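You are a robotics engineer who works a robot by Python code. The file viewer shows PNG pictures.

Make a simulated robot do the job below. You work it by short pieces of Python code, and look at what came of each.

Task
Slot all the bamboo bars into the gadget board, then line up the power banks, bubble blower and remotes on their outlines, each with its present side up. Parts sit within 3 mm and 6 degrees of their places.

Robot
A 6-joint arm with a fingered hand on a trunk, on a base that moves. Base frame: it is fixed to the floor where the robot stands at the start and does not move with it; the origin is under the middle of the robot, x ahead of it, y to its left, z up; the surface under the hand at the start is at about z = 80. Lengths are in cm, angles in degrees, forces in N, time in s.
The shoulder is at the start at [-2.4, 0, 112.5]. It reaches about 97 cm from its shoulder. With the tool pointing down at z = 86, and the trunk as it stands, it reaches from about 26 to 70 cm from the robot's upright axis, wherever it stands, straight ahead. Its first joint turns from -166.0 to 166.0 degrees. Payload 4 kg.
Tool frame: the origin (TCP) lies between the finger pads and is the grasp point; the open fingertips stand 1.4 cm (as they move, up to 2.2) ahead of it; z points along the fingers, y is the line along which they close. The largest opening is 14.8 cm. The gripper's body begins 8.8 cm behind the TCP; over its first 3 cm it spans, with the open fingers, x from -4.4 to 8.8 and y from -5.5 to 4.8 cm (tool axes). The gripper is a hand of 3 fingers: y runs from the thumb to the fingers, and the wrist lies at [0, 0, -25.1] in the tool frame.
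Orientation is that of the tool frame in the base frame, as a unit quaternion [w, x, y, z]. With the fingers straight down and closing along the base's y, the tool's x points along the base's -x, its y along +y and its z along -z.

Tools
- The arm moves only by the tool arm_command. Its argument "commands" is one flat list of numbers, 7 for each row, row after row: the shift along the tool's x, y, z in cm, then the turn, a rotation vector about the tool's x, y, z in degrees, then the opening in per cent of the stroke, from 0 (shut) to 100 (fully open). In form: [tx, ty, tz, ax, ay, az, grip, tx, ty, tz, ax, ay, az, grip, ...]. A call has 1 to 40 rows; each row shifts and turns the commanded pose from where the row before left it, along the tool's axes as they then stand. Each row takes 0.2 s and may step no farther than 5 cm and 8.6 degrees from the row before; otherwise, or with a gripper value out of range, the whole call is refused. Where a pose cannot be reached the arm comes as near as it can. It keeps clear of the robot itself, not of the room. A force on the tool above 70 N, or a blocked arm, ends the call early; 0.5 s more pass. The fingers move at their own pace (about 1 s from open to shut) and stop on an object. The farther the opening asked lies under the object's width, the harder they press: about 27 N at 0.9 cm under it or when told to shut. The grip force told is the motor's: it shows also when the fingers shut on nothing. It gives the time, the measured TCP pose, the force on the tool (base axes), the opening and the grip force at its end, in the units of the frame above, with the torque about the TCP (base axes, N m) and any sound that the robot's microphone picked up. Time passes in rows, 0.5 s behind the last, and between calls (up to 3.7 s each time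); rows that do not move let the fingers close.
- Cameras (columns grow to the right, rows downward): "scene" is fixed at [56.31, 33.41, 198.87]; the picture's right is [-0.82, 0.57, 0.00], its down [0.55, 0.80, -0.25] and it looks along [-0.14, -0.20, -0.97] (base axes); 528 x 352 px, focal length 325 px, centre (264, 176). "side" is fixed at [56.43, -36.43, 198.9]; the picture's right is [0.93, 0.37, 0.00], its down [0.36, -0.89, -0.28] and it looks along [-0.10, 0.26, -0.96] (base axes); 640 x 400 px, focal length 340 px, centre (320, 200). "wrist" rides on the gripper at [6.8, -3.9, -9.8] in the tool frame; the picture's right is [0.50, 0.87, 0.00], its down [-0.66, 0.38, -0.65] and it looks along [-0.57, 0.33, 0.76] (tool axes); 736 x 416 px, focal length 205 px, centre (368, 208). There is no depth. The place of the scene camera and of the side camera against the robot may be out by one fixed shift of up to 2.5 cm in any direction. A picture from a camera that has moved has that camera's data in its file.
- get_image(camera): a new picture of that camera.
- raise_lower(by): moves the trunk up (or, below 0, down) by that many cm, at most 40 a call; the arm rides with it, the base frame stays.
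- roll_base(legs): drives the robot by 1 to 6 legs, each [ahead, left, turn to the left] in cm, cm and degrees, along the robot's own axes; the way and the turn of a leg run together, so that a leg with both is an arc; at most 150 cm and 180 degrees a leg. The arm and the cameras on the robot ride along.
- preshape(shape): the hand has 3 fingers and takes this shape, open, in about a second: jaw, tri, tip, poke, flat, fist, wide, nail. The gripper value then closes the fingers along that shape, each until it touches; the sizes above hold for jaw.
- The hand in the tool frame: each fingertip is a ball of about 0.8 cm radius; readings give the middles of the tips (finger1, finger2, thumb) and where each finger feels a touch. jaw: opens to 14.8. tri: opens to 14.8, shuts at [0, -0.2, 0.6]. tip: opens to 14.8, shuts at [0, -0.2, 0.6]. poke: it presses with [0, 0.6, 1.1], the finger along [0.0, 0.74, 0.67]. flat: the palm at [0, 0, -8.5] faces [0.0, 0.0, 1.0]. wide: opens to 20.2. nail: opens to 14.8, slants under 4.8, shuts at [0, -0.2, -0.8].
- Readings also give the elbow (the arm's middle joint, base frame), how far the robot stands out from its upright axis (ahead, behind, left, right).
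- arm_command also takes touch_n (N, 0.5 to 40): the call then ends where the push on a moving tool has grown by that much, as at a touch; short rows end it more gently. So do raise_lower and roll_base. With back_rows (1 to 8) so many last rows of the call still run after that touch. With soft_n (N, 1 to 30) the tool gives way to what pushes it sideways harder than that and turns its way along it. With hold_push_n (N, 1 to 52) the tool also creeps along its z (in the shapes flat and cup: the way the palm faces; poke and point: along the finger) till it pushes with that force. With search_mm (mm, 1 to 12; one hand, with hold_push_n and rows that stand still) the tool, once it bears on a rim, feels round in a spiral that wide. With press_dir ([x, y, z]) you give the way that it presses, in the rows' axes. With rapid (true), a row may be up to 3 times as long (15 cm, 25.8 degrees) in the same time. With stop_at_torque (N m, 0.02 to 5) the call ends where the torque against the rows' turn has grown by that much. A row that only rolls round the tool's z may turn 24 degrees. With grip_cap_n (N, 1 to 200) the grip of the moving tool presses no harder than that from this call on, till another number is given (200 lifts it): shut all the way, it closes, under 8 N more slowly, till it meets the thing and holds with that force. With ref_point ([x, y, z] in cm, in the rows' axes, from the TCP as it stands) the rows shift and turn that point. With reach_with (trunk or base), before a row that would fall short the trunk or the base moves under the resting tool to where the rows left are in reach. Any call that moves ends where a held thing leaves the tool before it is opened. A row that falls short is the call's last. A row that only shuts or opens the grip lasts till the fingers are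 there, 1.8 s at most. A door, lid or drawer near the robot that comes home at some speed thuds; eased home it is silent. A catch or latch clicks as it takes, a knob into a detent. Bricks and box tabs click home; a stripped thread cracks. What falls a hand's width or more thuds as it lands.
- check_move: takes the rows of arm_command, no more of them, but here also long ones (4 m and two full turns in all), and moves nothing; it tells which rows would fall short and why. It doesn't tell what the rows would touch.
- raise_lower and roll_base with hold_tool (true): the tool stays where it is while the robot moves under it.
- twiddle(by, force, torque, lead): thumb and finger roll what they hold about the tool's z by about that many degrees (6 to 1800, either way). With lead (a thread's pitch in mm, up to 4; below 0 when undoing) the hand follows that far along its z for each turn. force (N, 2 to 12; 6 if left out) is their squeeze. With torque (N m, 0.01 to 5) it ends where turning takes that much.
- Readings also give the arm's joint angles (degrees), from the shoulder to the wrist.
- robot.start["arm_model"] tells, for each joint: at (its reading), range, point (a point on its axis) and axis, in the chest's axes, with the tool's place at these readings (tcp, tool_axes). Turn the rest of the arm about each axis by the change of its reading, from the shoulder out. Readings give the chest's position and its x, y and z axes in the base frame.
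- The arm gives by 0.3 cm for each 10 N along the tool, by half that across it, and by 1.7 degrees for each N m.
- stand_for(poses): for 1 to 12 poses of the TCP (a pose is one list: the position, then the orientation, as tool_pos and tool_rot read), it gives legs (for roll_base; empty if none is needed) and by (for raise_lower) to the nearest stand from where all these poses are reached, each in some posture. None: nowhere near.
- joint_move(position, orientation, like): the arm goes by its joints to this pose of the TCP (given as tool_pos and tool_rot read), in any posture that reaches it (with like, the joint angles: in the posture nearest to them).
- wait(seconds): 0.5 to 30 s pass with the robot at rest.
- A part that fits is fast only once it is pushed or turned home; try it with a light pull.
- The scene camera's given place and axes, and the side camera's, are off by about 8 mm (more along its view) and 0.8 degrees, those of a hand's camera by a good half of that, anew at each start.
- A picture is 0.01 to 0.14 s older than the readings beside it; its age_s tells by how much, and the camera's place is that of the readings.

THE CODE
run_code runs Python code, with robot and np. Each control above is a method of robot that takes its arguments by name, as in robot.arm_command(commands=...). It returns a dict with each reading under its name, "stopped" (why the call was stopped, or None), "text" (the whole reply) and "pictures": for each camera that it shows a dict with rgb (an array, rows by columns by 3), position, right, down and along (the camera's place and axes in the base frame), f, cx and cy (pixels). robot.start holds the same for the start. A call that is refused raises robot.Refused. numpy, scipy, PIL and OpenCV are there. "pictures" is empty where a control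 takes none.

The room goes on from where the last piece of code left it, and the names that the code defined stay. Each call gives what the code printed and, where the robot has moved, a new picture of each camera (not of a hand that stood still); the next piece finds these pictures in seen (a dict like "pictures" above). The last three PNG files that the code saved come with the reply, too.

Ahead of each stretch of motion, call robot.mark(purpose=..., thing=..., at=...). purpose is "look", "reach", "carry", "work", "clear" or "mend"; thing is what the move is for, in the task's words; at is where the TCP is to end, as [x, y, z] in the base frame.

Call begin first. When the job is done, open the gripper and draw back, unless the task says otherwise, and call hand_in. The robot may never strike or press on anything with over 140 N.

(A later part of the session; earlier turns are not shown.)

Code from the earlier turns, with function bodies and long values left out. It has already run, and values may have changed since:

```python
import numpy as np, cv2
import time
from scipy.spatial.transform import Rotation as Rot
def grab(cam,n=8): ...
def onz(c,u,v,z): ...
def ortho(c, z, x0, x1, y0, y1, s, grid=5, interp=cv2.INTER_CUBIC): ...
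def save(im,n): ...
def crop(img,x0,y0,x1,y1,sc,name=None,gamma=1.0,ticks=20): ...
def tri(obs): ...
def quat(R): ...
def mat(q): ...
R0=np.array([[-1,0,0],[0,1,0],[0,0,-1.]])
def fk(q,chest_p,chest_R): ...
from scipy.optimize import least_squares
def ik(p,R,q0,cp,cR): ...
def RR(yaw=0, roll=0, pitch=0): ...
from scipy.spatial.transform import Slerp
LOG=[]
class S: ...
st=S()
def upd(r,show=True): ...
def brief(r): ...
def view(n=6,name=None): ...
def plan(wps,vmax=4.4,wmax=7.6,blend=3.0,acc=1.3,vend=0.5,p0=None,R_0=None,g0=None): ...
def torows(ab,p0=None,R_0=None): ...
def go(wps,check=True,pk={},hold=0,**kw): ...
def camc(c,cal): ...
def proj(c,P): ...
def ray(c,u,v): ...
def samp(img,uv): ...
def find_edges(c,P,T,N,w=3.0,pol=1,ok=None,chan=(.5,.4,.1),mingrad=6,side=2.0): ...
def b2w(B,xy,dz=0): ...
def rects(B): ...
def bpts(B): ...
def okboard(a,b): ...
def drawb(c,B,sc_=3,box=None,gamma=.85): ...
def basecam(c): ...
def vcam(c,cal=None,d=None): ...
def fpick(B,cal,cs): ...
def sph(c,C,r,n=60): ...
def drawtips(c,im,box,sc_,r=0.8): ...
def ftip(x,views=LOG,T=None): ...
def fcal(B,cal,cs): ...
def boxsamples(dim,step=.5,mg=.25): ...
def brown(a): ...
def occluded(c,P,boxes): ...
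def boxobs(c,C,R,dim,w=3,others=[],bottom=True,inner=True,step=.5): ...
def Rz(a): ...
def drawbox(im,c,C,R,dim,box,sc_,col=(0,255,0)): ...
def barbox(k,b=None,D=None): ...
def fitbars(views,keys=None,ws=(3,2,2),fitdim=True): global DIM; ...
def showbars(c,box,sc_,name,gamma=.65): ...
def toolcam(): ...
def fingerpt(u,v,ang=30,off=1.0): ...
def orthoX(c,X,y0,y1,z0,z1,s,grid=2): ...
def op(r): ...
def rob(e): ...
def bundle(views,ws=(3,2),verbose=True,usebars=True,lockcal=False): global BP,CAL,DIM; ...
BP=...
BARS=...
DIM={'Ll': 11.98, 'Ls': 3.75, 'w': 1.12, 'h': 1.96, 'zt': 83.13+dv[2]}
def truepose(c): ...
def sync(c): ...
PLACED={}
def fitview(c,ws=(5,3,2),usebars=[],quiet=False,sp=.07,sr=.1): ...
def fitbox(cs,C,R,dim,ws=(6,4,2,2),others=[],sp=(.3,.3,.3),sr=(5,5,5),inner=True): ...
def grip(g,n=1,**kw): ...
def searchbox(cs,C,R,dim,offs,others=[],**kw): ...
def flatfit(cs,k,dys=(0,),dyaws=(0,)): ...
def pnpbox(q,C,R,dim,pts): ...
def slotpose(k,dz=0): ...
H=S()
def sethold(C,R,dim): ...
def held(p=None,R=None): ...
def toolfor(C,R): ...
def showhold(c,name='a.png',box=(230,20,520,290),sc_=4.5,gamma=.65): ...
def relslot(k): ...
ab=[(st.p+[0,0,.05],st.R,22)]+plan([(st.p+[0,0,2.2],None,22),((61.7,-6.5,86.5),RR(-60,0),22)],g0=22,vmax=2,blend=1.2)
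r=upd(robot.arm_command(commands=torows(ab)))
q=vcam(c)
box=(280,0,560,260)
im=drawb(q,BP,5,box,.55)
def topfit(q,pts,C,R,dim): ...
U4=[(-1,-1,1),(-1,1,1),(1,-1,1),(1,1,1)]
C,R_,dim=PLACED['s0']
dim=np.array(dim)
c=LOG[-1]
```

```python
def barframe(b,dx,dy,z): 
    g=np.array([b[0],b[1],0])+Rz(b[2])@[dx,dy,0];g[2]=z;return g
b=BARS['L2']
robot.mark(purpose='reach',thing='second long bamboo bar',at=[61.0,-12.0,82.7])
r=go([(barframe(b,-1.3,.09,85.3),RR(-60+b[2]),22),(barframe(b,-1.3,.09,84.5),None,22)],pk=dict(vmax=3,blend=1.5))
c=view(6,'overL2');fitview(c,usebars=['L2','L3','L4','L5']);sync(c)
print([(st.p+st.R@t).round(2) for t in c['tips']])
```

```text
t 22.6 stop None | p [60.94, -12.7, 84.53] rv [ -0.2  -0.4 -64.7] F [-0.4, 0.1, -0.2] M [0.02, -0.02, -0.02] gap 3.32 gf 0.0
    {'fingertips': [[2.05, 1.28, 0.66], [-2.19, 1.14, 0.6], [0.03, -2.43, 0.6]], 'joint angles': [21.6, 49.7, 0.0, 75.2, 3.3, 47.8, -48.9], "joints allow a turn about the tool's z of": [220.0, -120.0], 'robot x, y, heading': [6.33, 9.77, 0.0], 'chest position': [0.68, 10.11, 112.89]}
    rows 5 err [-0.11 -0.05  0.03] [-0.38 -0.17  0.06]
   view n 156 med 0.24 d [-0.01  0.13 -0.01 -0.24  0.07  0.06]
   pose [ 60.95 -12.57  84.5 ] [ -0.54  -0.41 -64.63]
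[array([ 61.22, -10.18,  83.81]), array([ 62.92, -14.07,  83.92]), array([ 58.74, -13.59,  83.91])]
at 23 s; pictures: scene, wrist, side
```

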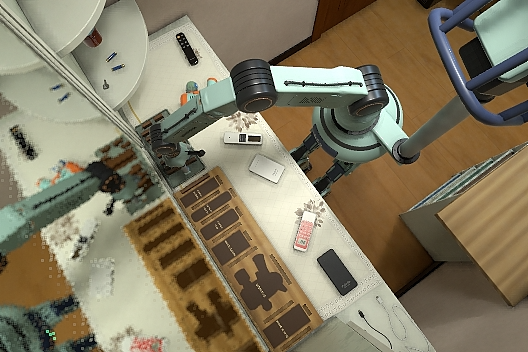

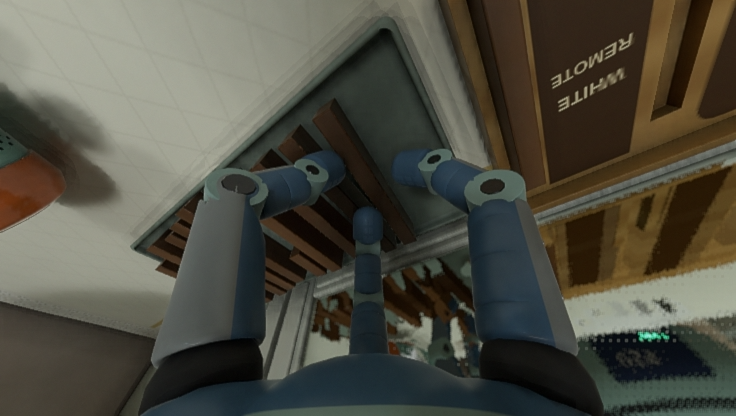

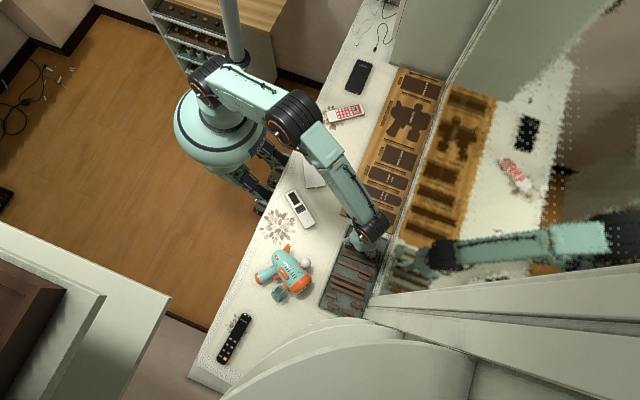

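```python
def seg(a,b,n):
    sl=Slerp([0,1],Rot.from_matrix(np.array([a[1],b[1]])))
    return [(a[0]+(b[0]-a[0])*t,sl(t).as_matrix(),a[2]+(b[2]-a[2])*t) for t in np.arange(1,n+1)/n]
def chain(pts):
    cur=(st.p,st.R,st.grip);ab=[]
    for p,R,g,n in pts:
        nx=(np.array(cur[0] if p is None else p,float),cur[1] if R is None else R,cur[2] if g is None else g);ab+=seg(cur,nx,n);cur=nx
    return ab
def run(ab,**kw):
    r=robot.arm_command(commands=torows(ab),**kw);upd(r)
    if r['stopped'] is None: st.grip=ab[-1][2]
    print('    rows',len(ab),'err',(st.p-ab[-1][0]).round(2));return r
b=BARS['L2'];b2=[b[0],-11.6,-0.4]
ab=chain([(barframe(b,-1.3,.04,83.8),RR(-60-4.2),22,2),(None,None,22,1),(barframe(b2,-1.3,.09,83.8),RR(-60.4),22,3),(None,None,22,1),
          (barframe(b2,-1.3,-.4,83.6),None,22,1),(barframe(b2,-1.3,-.42,82.72),None,22,2),(None,None,22,1),(None,None,0,1)])
r=run(ab,touch_n=6,grip_cap_n=8)
BARS['L2']=b2
c=view(6,'gripL2');fitview(c,usebars=['L3','L4','L5']);sync(c)
print([(st.p+st.R@t).round(2) for t in c['tips']])
showbars(c,(150,40,520,300),4.3,'a.png',gamma=.6)
```

```text
t 26.5 stop None | p [61.14, -12.08, 82.79] rv [  0.6   0.1 -60.8] F [-0.1, -0.3, 0.6] M [-0.01, 0.02, -0.01] gap 1.38 gf 7.4
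    {'mean force': [-0.25, -0.05, 0.05], 'fingertips': [[1.59, 0.92, 0.71], [-1.0, 0.33, 0.64], [0.06, -1.72, 0.57]], 'touch': [[1.07, 0.6, 0.51], [-0.38, 0.73, 0.64], [0.67, -1.3, 0.56]], 'joint angles': [21.3, 51.7, 0.0, 74.6, 4.5, 46.8, -53.4], "joints allow a turn about the tool's z of": [220.0, -120.0], 'robot x, y, heading': [6.33, 9.77, 0.0], 'chest position': [0.67, 10.11, 112.89]}
    rows 12 err [ 0.11 -0.07  0.07]
   view n 115 med 0.17 d [-0.05  0.12 -0.03 -0.04  0.12  0.06]
   pose [ 61.12 -12.04  82.67] [  0.42   0.19 -60.61]
[array([ 61.15, -10.19,  81.97]), array([ 61.9 , -12.74,  82.03]), array([ 59.6 , -12.82,  82.09])]
at 27 s; pictures: scene, wrist, side, a.png
```

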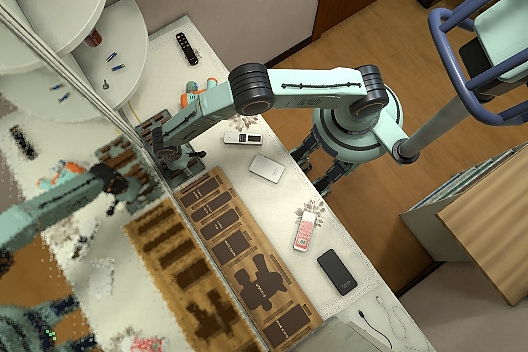

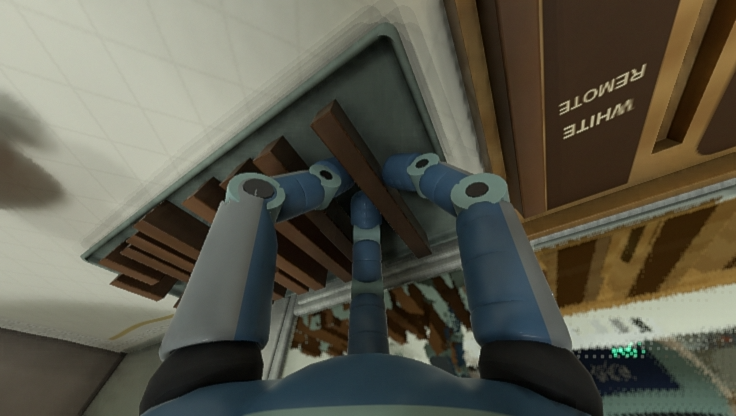

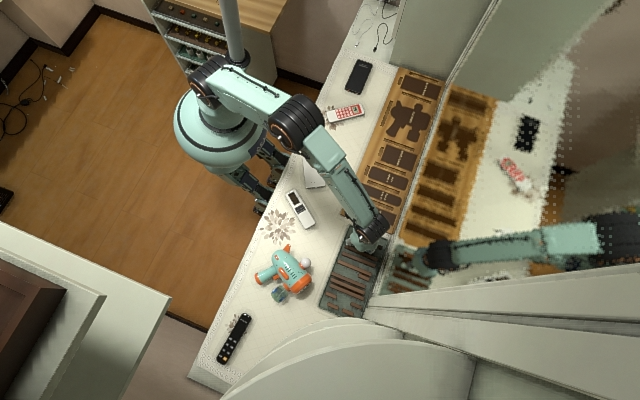

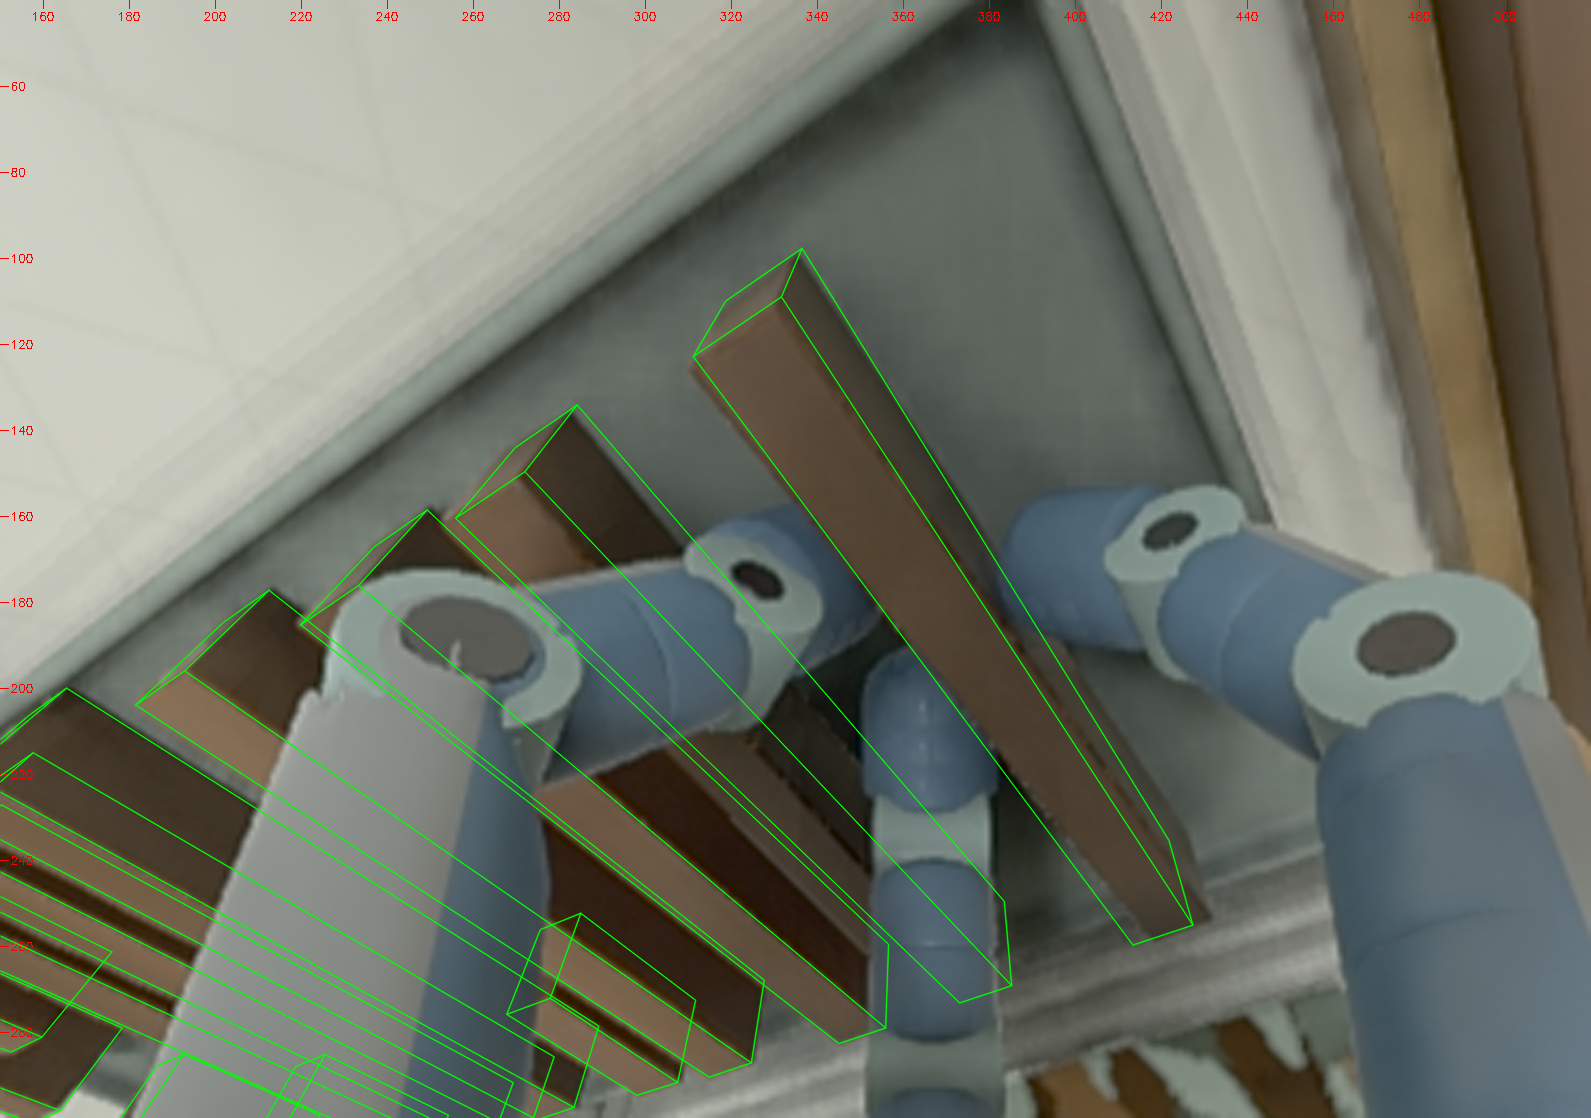

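```python
def gripfit(c,k,dys=(-.2,0,.2),dyaws=(-2,0,2),dxs=(0,)):
    C,R,dim=barbox(k)
    f=searchbox([vcam(c)],C,R,dim,[(dx,dy,0,a) for dx in dxs for dy in dys for a in dyaws],others=[barbox(x) for x in BARS if x!=k],sp=(.3,.3,.02),sr=(1.5,.15,3))
    print('   held',k,f[0].round(2),Rot.from_matrix(f[1]).as_rotvec(degrees=True).round(1),f[3:])
    sethold(f[0],f[1],dim);return f
c=LOG[-1];f=gripfit(c,'L2');showhold(c,'b.png',box=(280,70,460,280),sc_=5)
del BARS['L2']
def carry(k,lift=2.6,dz=1.25,via=[],**pk):
    pt,Rt=toolfor(*slotpose(k,dz))
    robot.mark(purpose='carry',thing='bamboo bar to its slot',at=[float(x) for x in (pt-[0,0,dz-.3]).round(1)])
    zt=max(st.p[2]+lift,pt[2]+1.6)
    r=go([([st.p[0],st.p[1],zt+.6],None,0)]+via+[([pt[0],pt[1],zt+.6],Rt,0),(pt,Rt,0)],pk=dict(dict(blend=1.6),**pk),hold=1)
    c=view(6,'over'+k);c['held']=[held()];fitview(c);sync(c);relslot(k);showhold(c)
    return c
c=carry('s1')
```

```text
held L2 [ 62.45 -11.74  81.63] [-14.4   0.    1.7] (78, 0.17725107524085715)
t 28.7 stop None | p [60.37, 2.79, 83.98] rv [ 13.5   7.7 -62.2] F [0.6, 0.7, 0.8] M [0.01, -0.01, -0.02] gap 1.25 gf 8.6
    {'fingertips': [[1.52, 0.75, 0.58], [-0.66, 0.07, 0.33], [-0.02, -1.11, 0.38]], 'touch': [[1.05, 0.56, 0.56], [-0.27, 0.37, 0.64], [0.25, -0.8, 0.41]], 'joint angles': [13.7, 46.5, 0.0, 84.6, 22.6, 47.0, -57.4], "joints allow a turn about the tool's z of": [230.0, -110.0], 'robot x, y, heading': [6.33, 9.77, 0.0], 'chest position': [0.66, 10.11, 112.89]}
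    rows 9 err [ 0.04 -0.06  0.07] [ 0.01 -0.02  0.03]
   view n 166 med 0.4 d [ 0.01 -0.04  0.    0.14  0.03  0.09]
   pose [60.35  2.75 83.91] [ 13.64   7.91 -62.05]
   bar in slot axes [ 0.01 -0.09  1.26] [0.2 0.1 0.2]
at 29 s; pictures: scene, wrist, side, b.png, a.png
```

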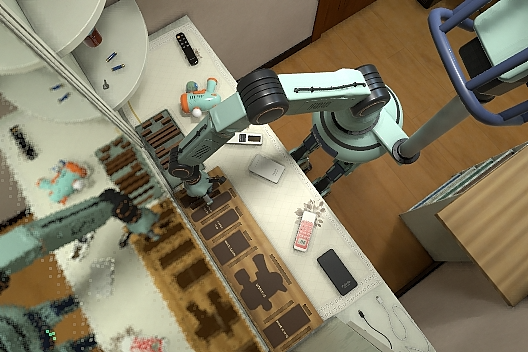

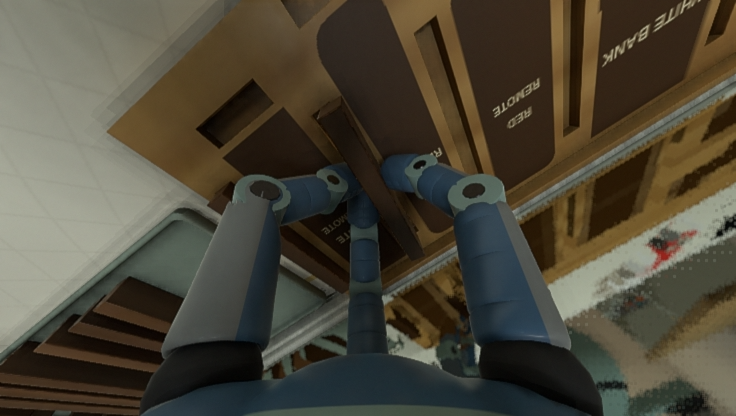

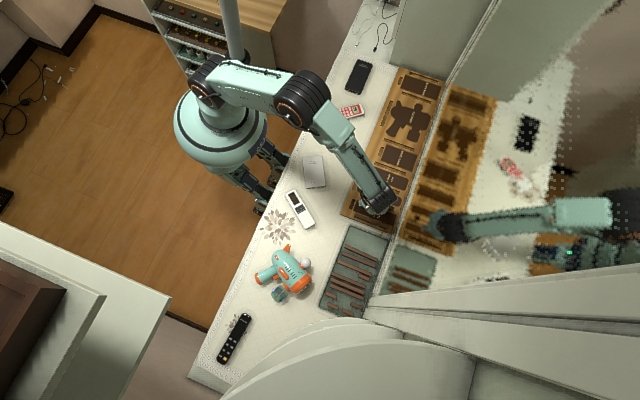

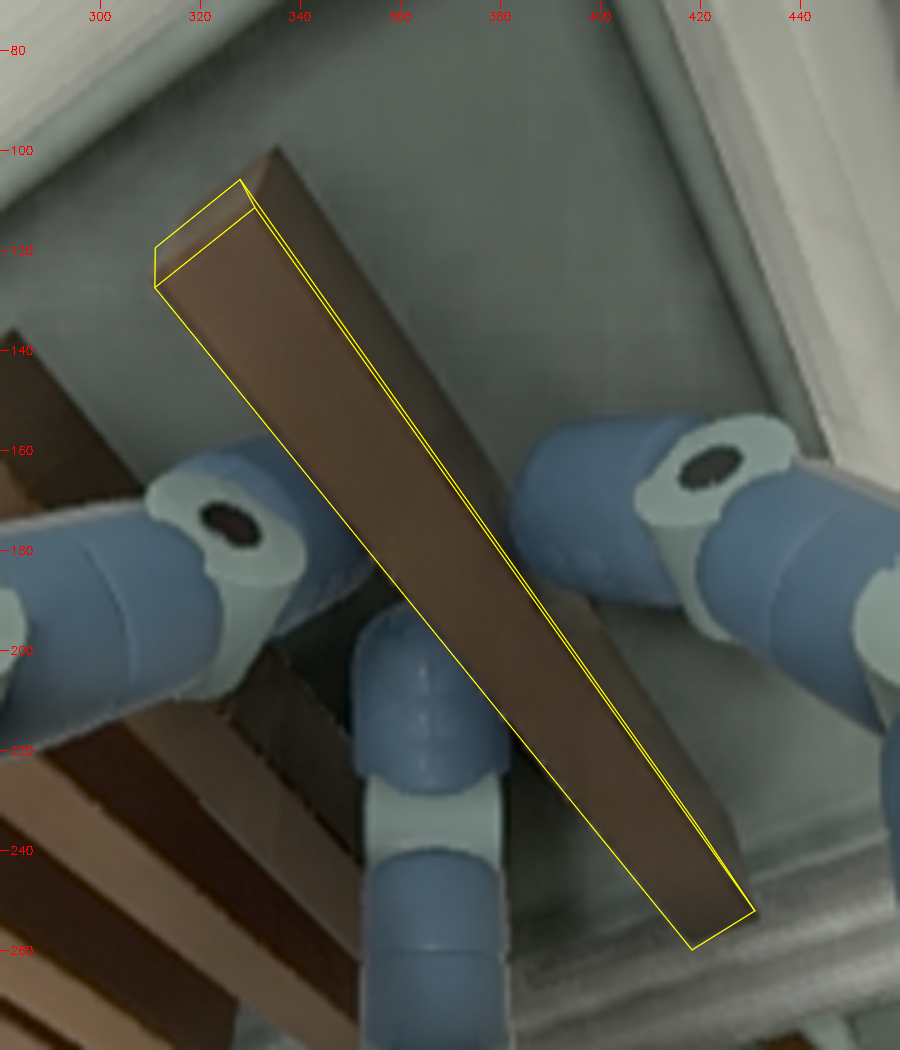

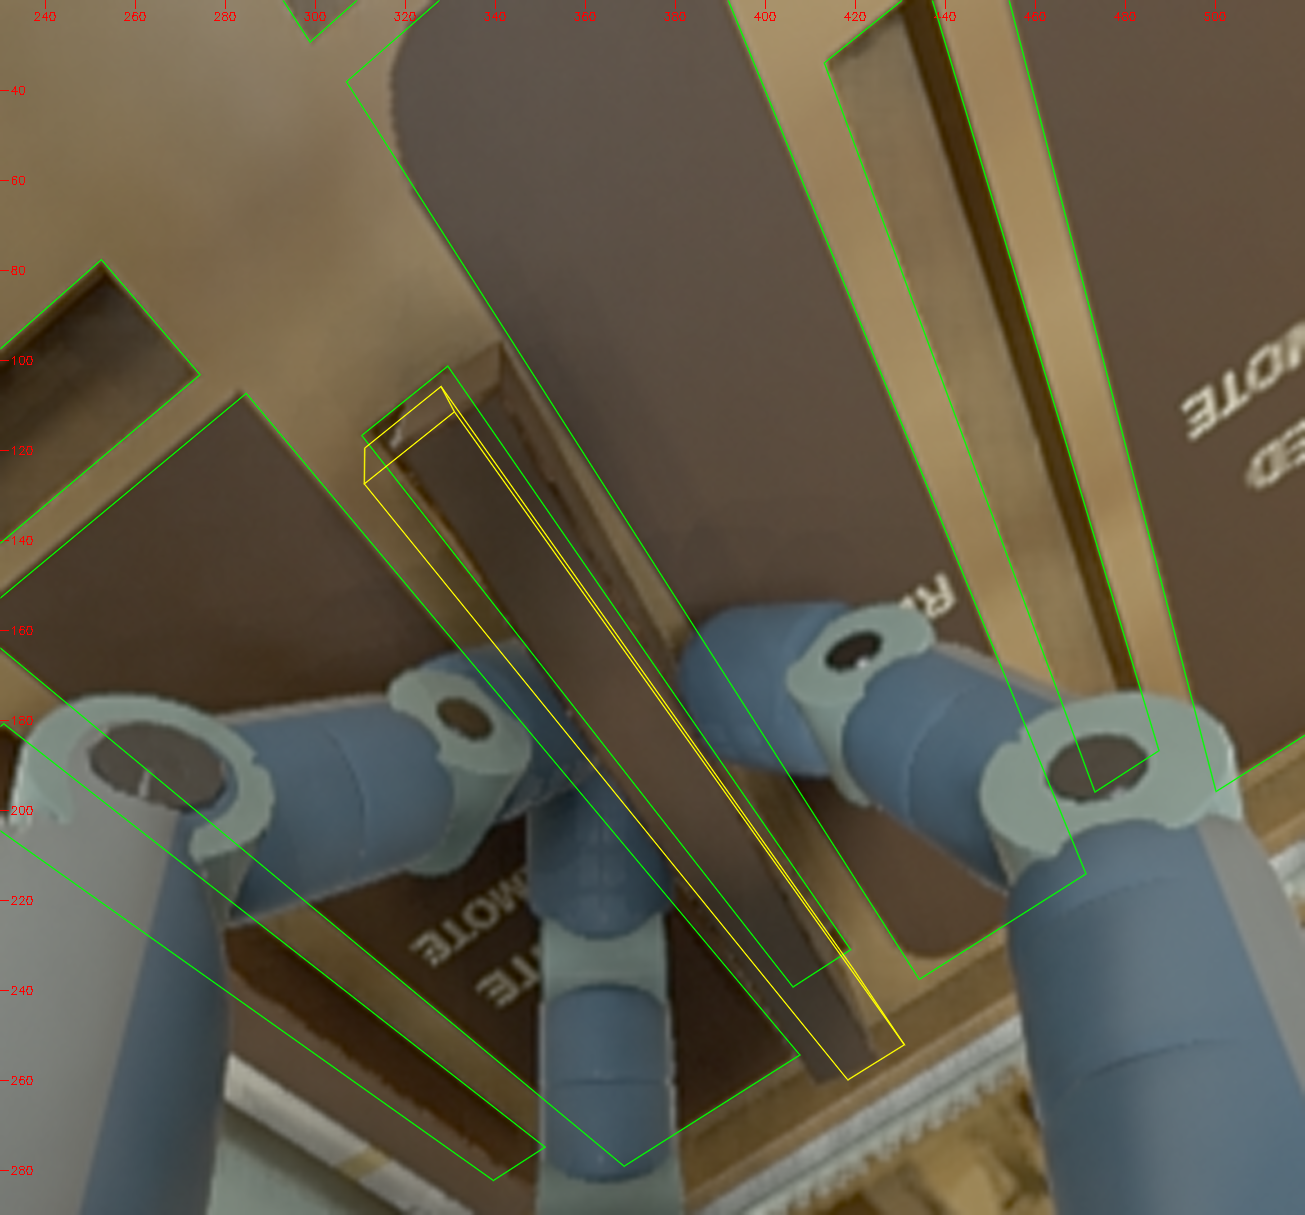

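```python
c2=grab('wrist',20);c=LOG[-1];c['rgb']=c2['rgb']
def ends(c,name='a.png',g=.45,pts=None):
    q=vcam(c);C,R,dim=held();ims=[]
    for s_ in(-1,1):
        u,v=proj(q,C+R@np.array([s_*dim[0]/2,0,0])).astype(int);u=np.clip(u,40,696);v=np.clip(v,40,376)
        ims.append(crop(c['rgb'],u-40,v-40,u+40,v+40,10,gamma=g,ticks=10))
    save(np.hstack(ims),name)
ends(c)
```

```text
at 29 s; pictures: a.png
```

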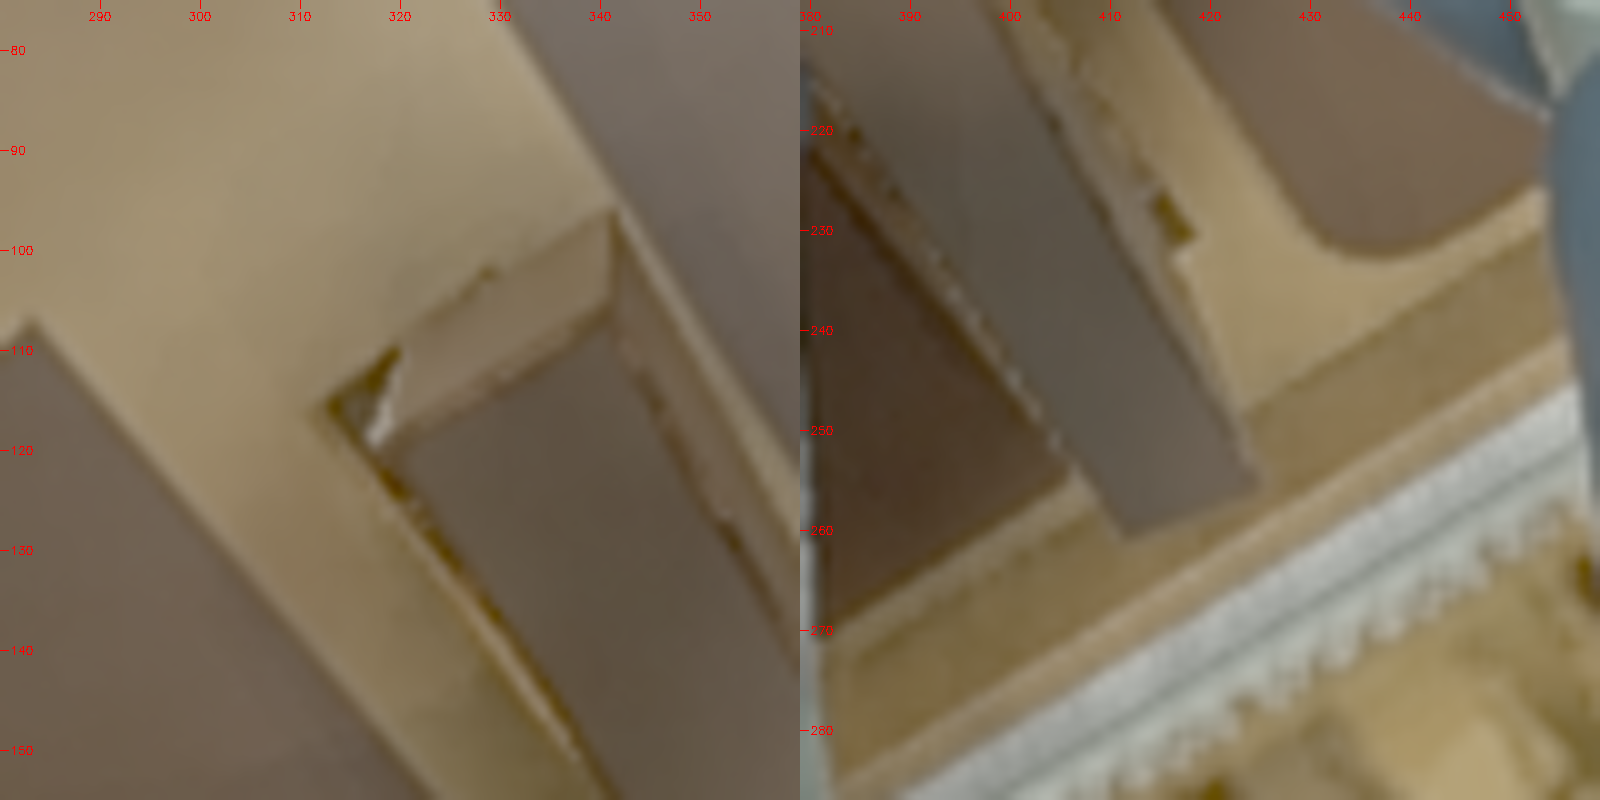

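```python
def rehold(c,pts):
    C,R,dim=held();C,R=pnpbox(vcam(c),C,R,dim,pts);sethold(C,R,dim)
    print('   bar',C.round(2),Rot.from_matrix(R).as_rotvec(degrees=True).round(1),'tips in bar',[(R.T@(st.p+st.R@t-C)).round(2) for t in c['tips']])
NR,NL,FR,FL=(-1,-1,1),(-1,1,1),(1,-1,1),(1,1,1);NLb,FLb,NRb,FRb=(-1,1,-1),(1,1,-1),(-1,-1,-1),(1,-1,-1)
rehold(c,[(NR,(317,119.5)),(NL,(341,106.5)),(NLb,(341.3,95.3)),(FR,(411.5,261.3)),(FL,(425.3,256)),(FLb,(417.3,234))])
pt,Rt=toolfor(*slotpose('s1',1.15));print(pt,Rot.from_matrix(Rt@R0.T).as_rotvec(degrees=True))
robot.mark(purpose='mend',thing='second long bamboo bar (turned in the grip)',at=[float(x) for x in pt.round(1)])
r=go([(pt,Rt,0)],pk=dict(wmax=6),hold=1)
c=view(10,'overs1b');c['held']=[held()];fitview(c);sync(c);relslot('s1');showhold(c)
```

```text
pnp res [ 0.6  0.7 -0.2 -0.3 -0.4 -0.6 -0.3 -0.8 -0.2 -0.6  0.5  1.8]
   bar [61.52  3.43 83.27] [10.4  3.  -5. ] tips in bar [array([-1.33,  1.07,  0.25]), array([-0.72, -1.14,  0.35]), array([-2.06, -1.24,  0.23])]
[60.51397262  2.7002214  83.56453586] [  5.46287408   0.15598645 -57.27351467]
t 30.1 stop None | p [60.43, 2.65, 83.63] rv [  5.5   0.  -57.7] F [-0.2, 1.0, -0.9] M [0.0, -0.05, 0.0] gap 1.27 gf 8.1
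    {'fingertips': [[1.46, 0.81, 0.67], [-0.66, 0.07, 0.33], [-0.02, -1.11, 0.38]], 'touch': [[1.08, 0.49, 0.66], [-0.17, 0.28, 0.59], [0.47, -0.79, 0.36]], 'joint angles': [9.6, 44.1, 0.0, 88.9, 10.1, 38.2, -49.6], "joints allow a turn about the tool's z of": [220.0, -120.0], 'robot x, y, heading': [6.33, 9.77, 0.0], 'chest position': [0.67, 10.11, 112.89]}
    rows 6 err [-0.08 -0.05  0.07] [-0.03 -0.13 -0.39]
   view n 143 med 0.52 d [-0.04  0.08 -0.05  0.09  0.09  0.07]
   pose [60.49  2.73 83.56] [  5.46   0.11 -57.54]
   bar in slot axes [-0.03  0.03  1.14] [-0.  -0.  -0.3]
at 30 s; pictures: scene, wrist, side, a.png
```

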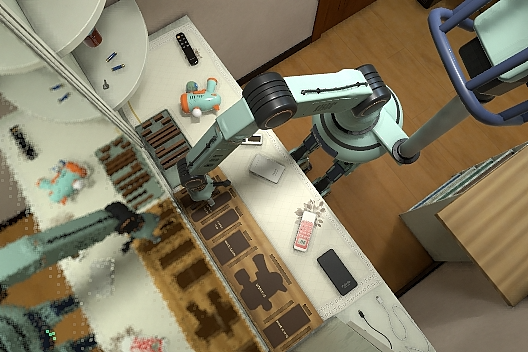

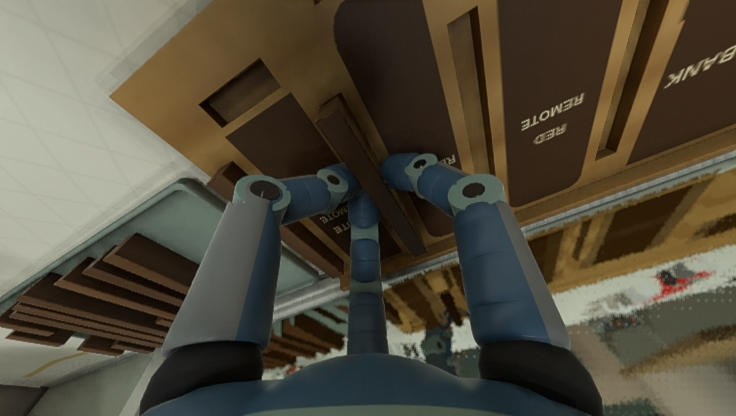

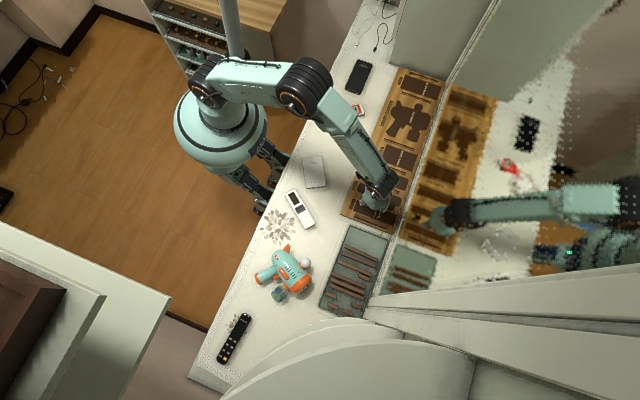

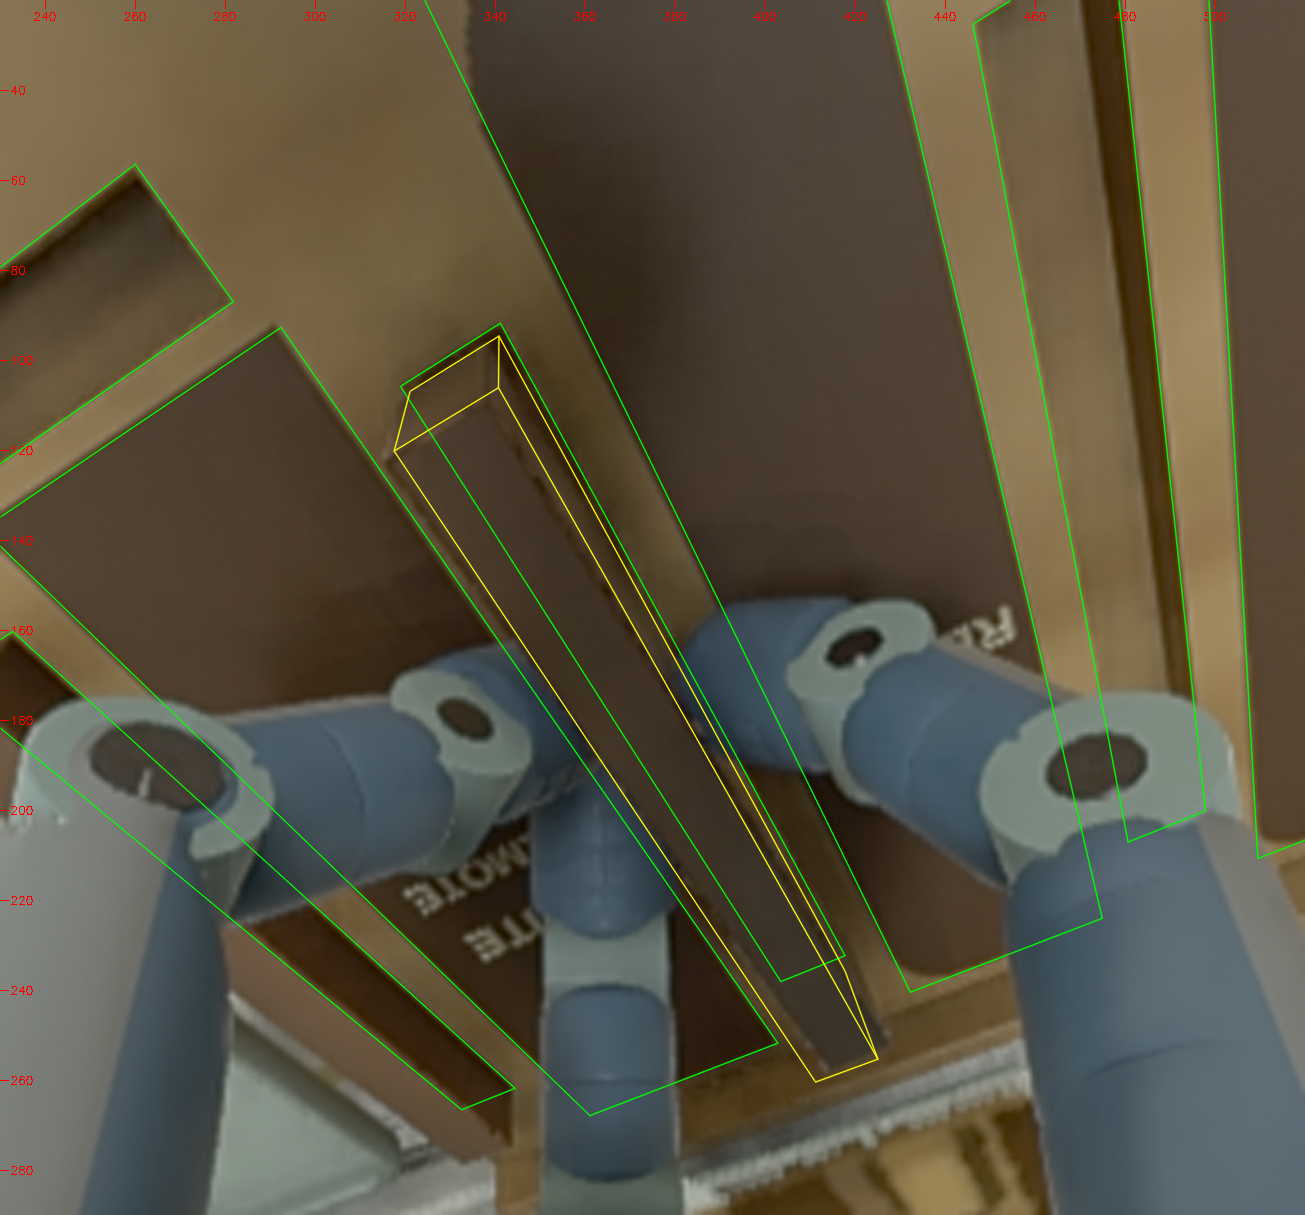

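```python
names=[c['name'] for c in LOG];print(names)
def V(*n): return [c for c in LOG if c['name'] in n]
for c in LOG:
    if 'bars' in c: c['bars']=[k for k in c['bars'] if k in BARS and k!='L3']
KEY=['start','afterbase','in1','overL1','overs0','afters0','overL2','overs1','overs1b']
t=time.time();bundle(V(*KEY),ws=(2,2));print(time.time()-t)
PLACED['s0']=slotpose('s0')+((DIM['Ll'],DIM['w'],DIM['h']),)
c=LOG[-1];c['rgb']=grab('wrist',16)['rgb'];sync(c)
ends(c,g=.42)
```

```text
['start', 'afterbase', 'in1', 'overL1', 'atL1', 'gripL1', 'gripL1b', 'liftL1', 'overs0', 'ins0', 'ins0b', 'afters0', 'overL2', 'gripL2', 'overs1', 'overs1b']
n [249, 385, 366, 102, 131, 111, 55, 167, 142, 565, 505] med [0.21, 0.2, 0.19, 0.13, 0.23, 0.19, 0.29, 0.15, 0.17, 0.2, 0.21]
CAL [-0.077  0.348  0.639 -0.003  0.255  0.189  0.001 -0.001] tool [ 6.24 -3.65 -9.5 ] bias [0.16 0.   0.08]
ds [[-0.02 -0.02 -0.02  0.05 -0.   -0.05]
 [ 0.02  0.    0.01  0.03 -0.03 -0.05]
 [ 0.01 -0.    0.02  0.    0.03 -0.02]
 [ 0.03 -0.09  0.02 -0.03  0.02  0.01]
 [ 0.05  0.1   0.02 -0.02  0.01  0.1 ]
 [-0.06  0.03 -0.01  0.05  0.03 -0.02]
 [-0.01  0.05 -0.04 -0.09  0.05  0.01]
 [ 0.01 -0.08  0.02  0.06 -0.06  0.01]
 [-0.03  0.01 -0.02  0.    0.01 -0.01]]
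{'z': 81.71, 'yaw': -0.25, 'xb': 69.41, 'wr0': -2.54, 'wr1': 1.88, 'wrx': 54.43, 'kr0': 4.71, 'kr1': 8.52, 'krx': 52.93, 'rr0': 11.29, 'rr1': 16.34, 'rrx': 54.96, 'wb0': 19.34, 'wb1': 26.6, 'wbx': 57.27, 'kb0': 51.68, 'kb1': 58.58, 'kbx': 54.25, 'sx0': 55.55, 'sx1': 67.62, 'sw': 1.31, 's0': -3.98, 's1': 3.29, 's2': 9.88, 's3': 17.67, 's4': 28.1, 's5': 50.07, 's6': 60.03, 'tl': 3.89, 't0x': 53.42, 't0y': -0.31, 't1x': 51.93, 't1y': 6.6, 't2x': 53.89, 't2y': 13.75, 't3x': 56.18, 't3y': 22.87, 't4x': 53.2, 't4y': 55.07, 't5x': 53.04, 't5y': 39.04}
{'Ll': 11.99, 'Ls': 3.74, 'w': 1.13, 'h': 1.99, 'zt': 82.77}
{'L3': [62.32, -15.18, -0.45], 'L4': [62.3, -18.07, -0.37], 'L5': [61.96, -21.17, -0.41], 'L6': [61.4, -25.67, -0.56], 'L7': [61.85, -27.65, -0.6], 'L8': [62.22, -29.5, -0.63], 'S1': [65.86, -22.99, -2.33], 'S2': [57.85, -32.33, -1.48], 'S3': [66.64, -32.39, -0.9], 'S4': [59.64, -35.25, -0.85], 'S5': [64.82, -35.28, -1.04]}
6.605572462081909
   pose [60.5   2.66 83.59] [ 5.430e+00 -1.000e-02 -5.762e+01]
at 30 s; pictures: a.png
```

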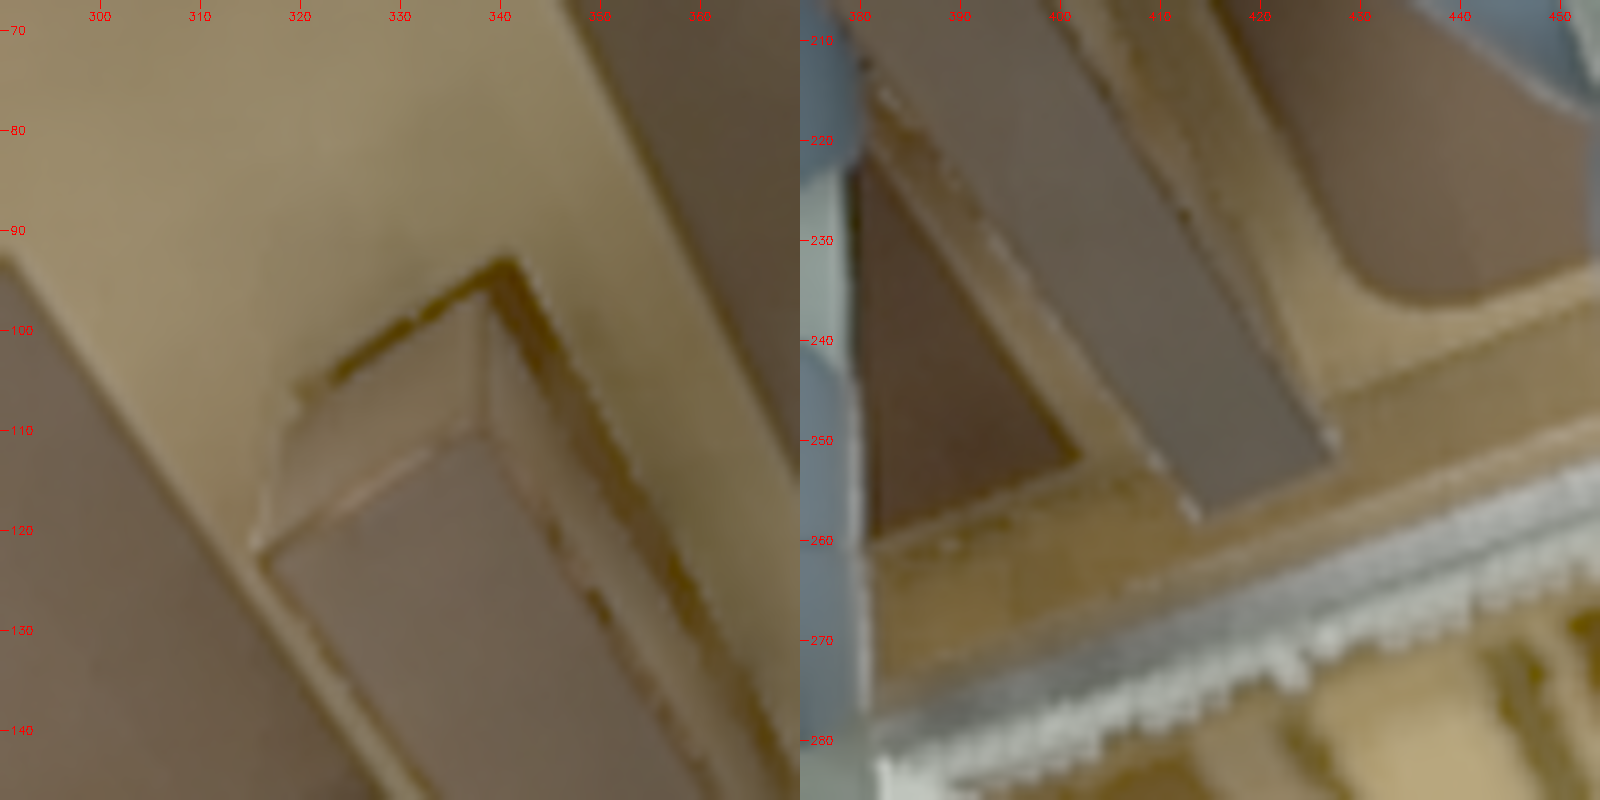

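```python
def slotpose(k,dz=0):
    x0,x1,y0,y1=rects(BP)[k];C=b2w(BP,[(x0+x1)/2,(y0+y1)/2]);C[2]=BP['z']-0.8+DIM['h']/2+dz
    return C,Rz(BP['yaw']+(90 if k[0]=='t' else 0))
H.dim=np.array([DIM['Ll'],DIM['w'],DIM['h']])
rehold(c,[(NR,(315.3,122.8)),(NL,(338.5,110)),(NLb,(338.7,95.5)),(NRb,(318.5,109.5)),(FR,(414,258.3)),(FL,(428,252.3))])
relslot('s1');showhold(c)
```

```text
pnp res [ 0.2  1.1 -0.2 -1.  -0.4  0.4  0.4 -0.6  0.1 -0.3 -0.2  0.4]
   bar [61.61  3.4  83.03] [0.1 1.3 1.2] tips in bar [array([-1.16,  1.01, -0.02]), array([-0.71, -1.21,  0.19]), array([-2.04, -1.27,  0.04])]
   bar in slot axes [0.01 0.11 1.13] [0.1 1.3 1.5]
at 30 s; pictures: a.png
```

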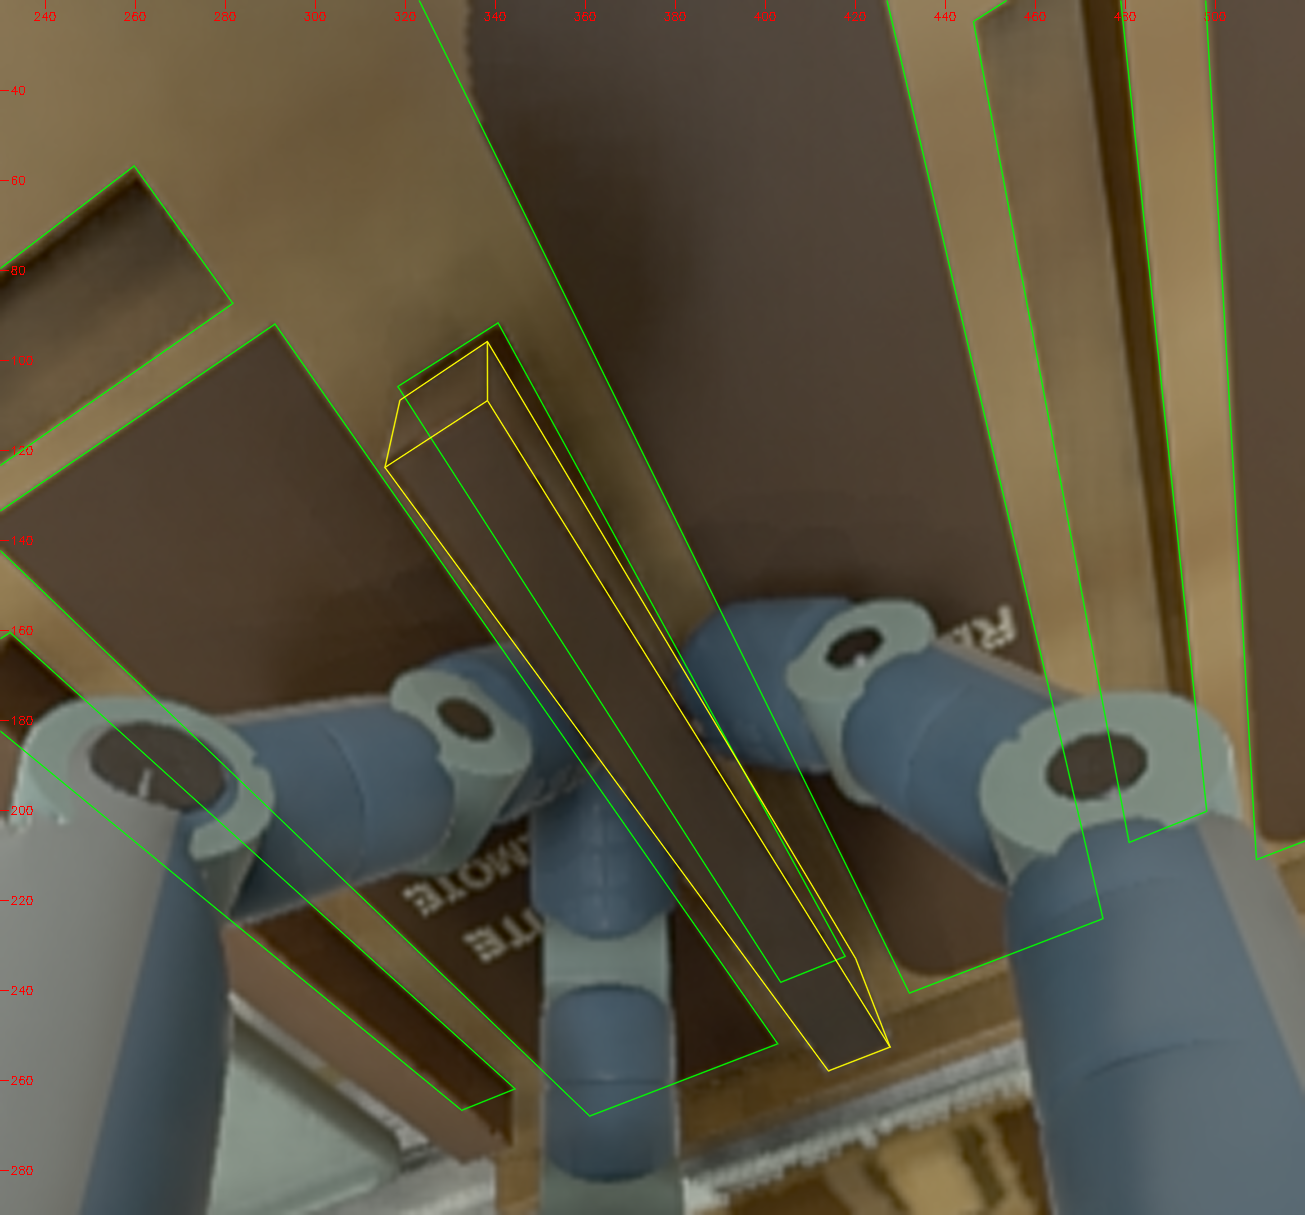

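```python
def insert(k,dzs=(0.95,0.7,0.45,0.25),tn=4):
    Cs,Rs=slotpose(k)
    if (held()[1].T@Rs)[0,0]<0: Rs=Rs@Rz(180)
    ab=[]
    for dz in dzs:
        p,Rt=toolfor(Cs+[0,0,dz],Rs);ab.append((p,Rt,st.grip))
    ab.insert(1,ab[0])
    r=run(ab,touch_n=tn)
    c=view(8,'in'+k);c['held']=[held()];fitview(c);sync(c);relslot(k);showhold(c)
    print('   tips z',[round((st.p+st.R@t)[2],2) for t in c['tips']])
    return c
robot.mark(purpose='carry',thing='second long bamboo bar',at=[60.4,2.6,82.9])
c=insert('s1',(1.1,0.8,0.55,0.3))
```

```text
t 31.7 stop stopped in row 5: the force on the tool changed by as much as was asked; the commanded pose now lies on the row's line, as far along as the tool got | p [60.62, 2.69, 83.35] rv [  6.   -1.2 -59.1] F [0.2, -0.3, 1.5] M [0.01, -0.01, 0.04] gap 1.34 gf 8.2
    {'fingertips': [[1.51, 0.84, 0.63], [-0.7, 0.05, 0.35], [-0.02, -1.11, 0.38]], 'touch': [[1.16, 0.49, 0.67], [-0.24, 0.22, 0.33], [0.31, -0.81, 0.4]], 'joint angles': [9.6, 43.8, 0.0, 90.2, 10.6, 35.9, -48.8], "joints allow a turn about the tool's z of": [220.0, -120.0], 'robot x, y, heading': [6.33, 9.77, 0.0], 'chest position': [0.65, 10.11, 112.89], 'stopped in row 5': "the force on the tool changed by as much as was asked; the commanded pose now lies on the row's line, as far along as the tool got"}
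    rows 5 err [0.16 0.11 0.62]
   view n 141 med 0.1 d [-0.07 -0.02 -0.02 -0.01  0.    0.02]
   pose [60.49  2.68 83.34] [  5.89  -1.2  -58.97]
   bar in slot axes [0.03 0.09 0.91] [-0.1  0.2  0.1]
   tips z [np.float64(82.84), np.float64(82.98), np.float64(82.86)]
at 32 s; pictures: scene, wrist, side, a.png
```

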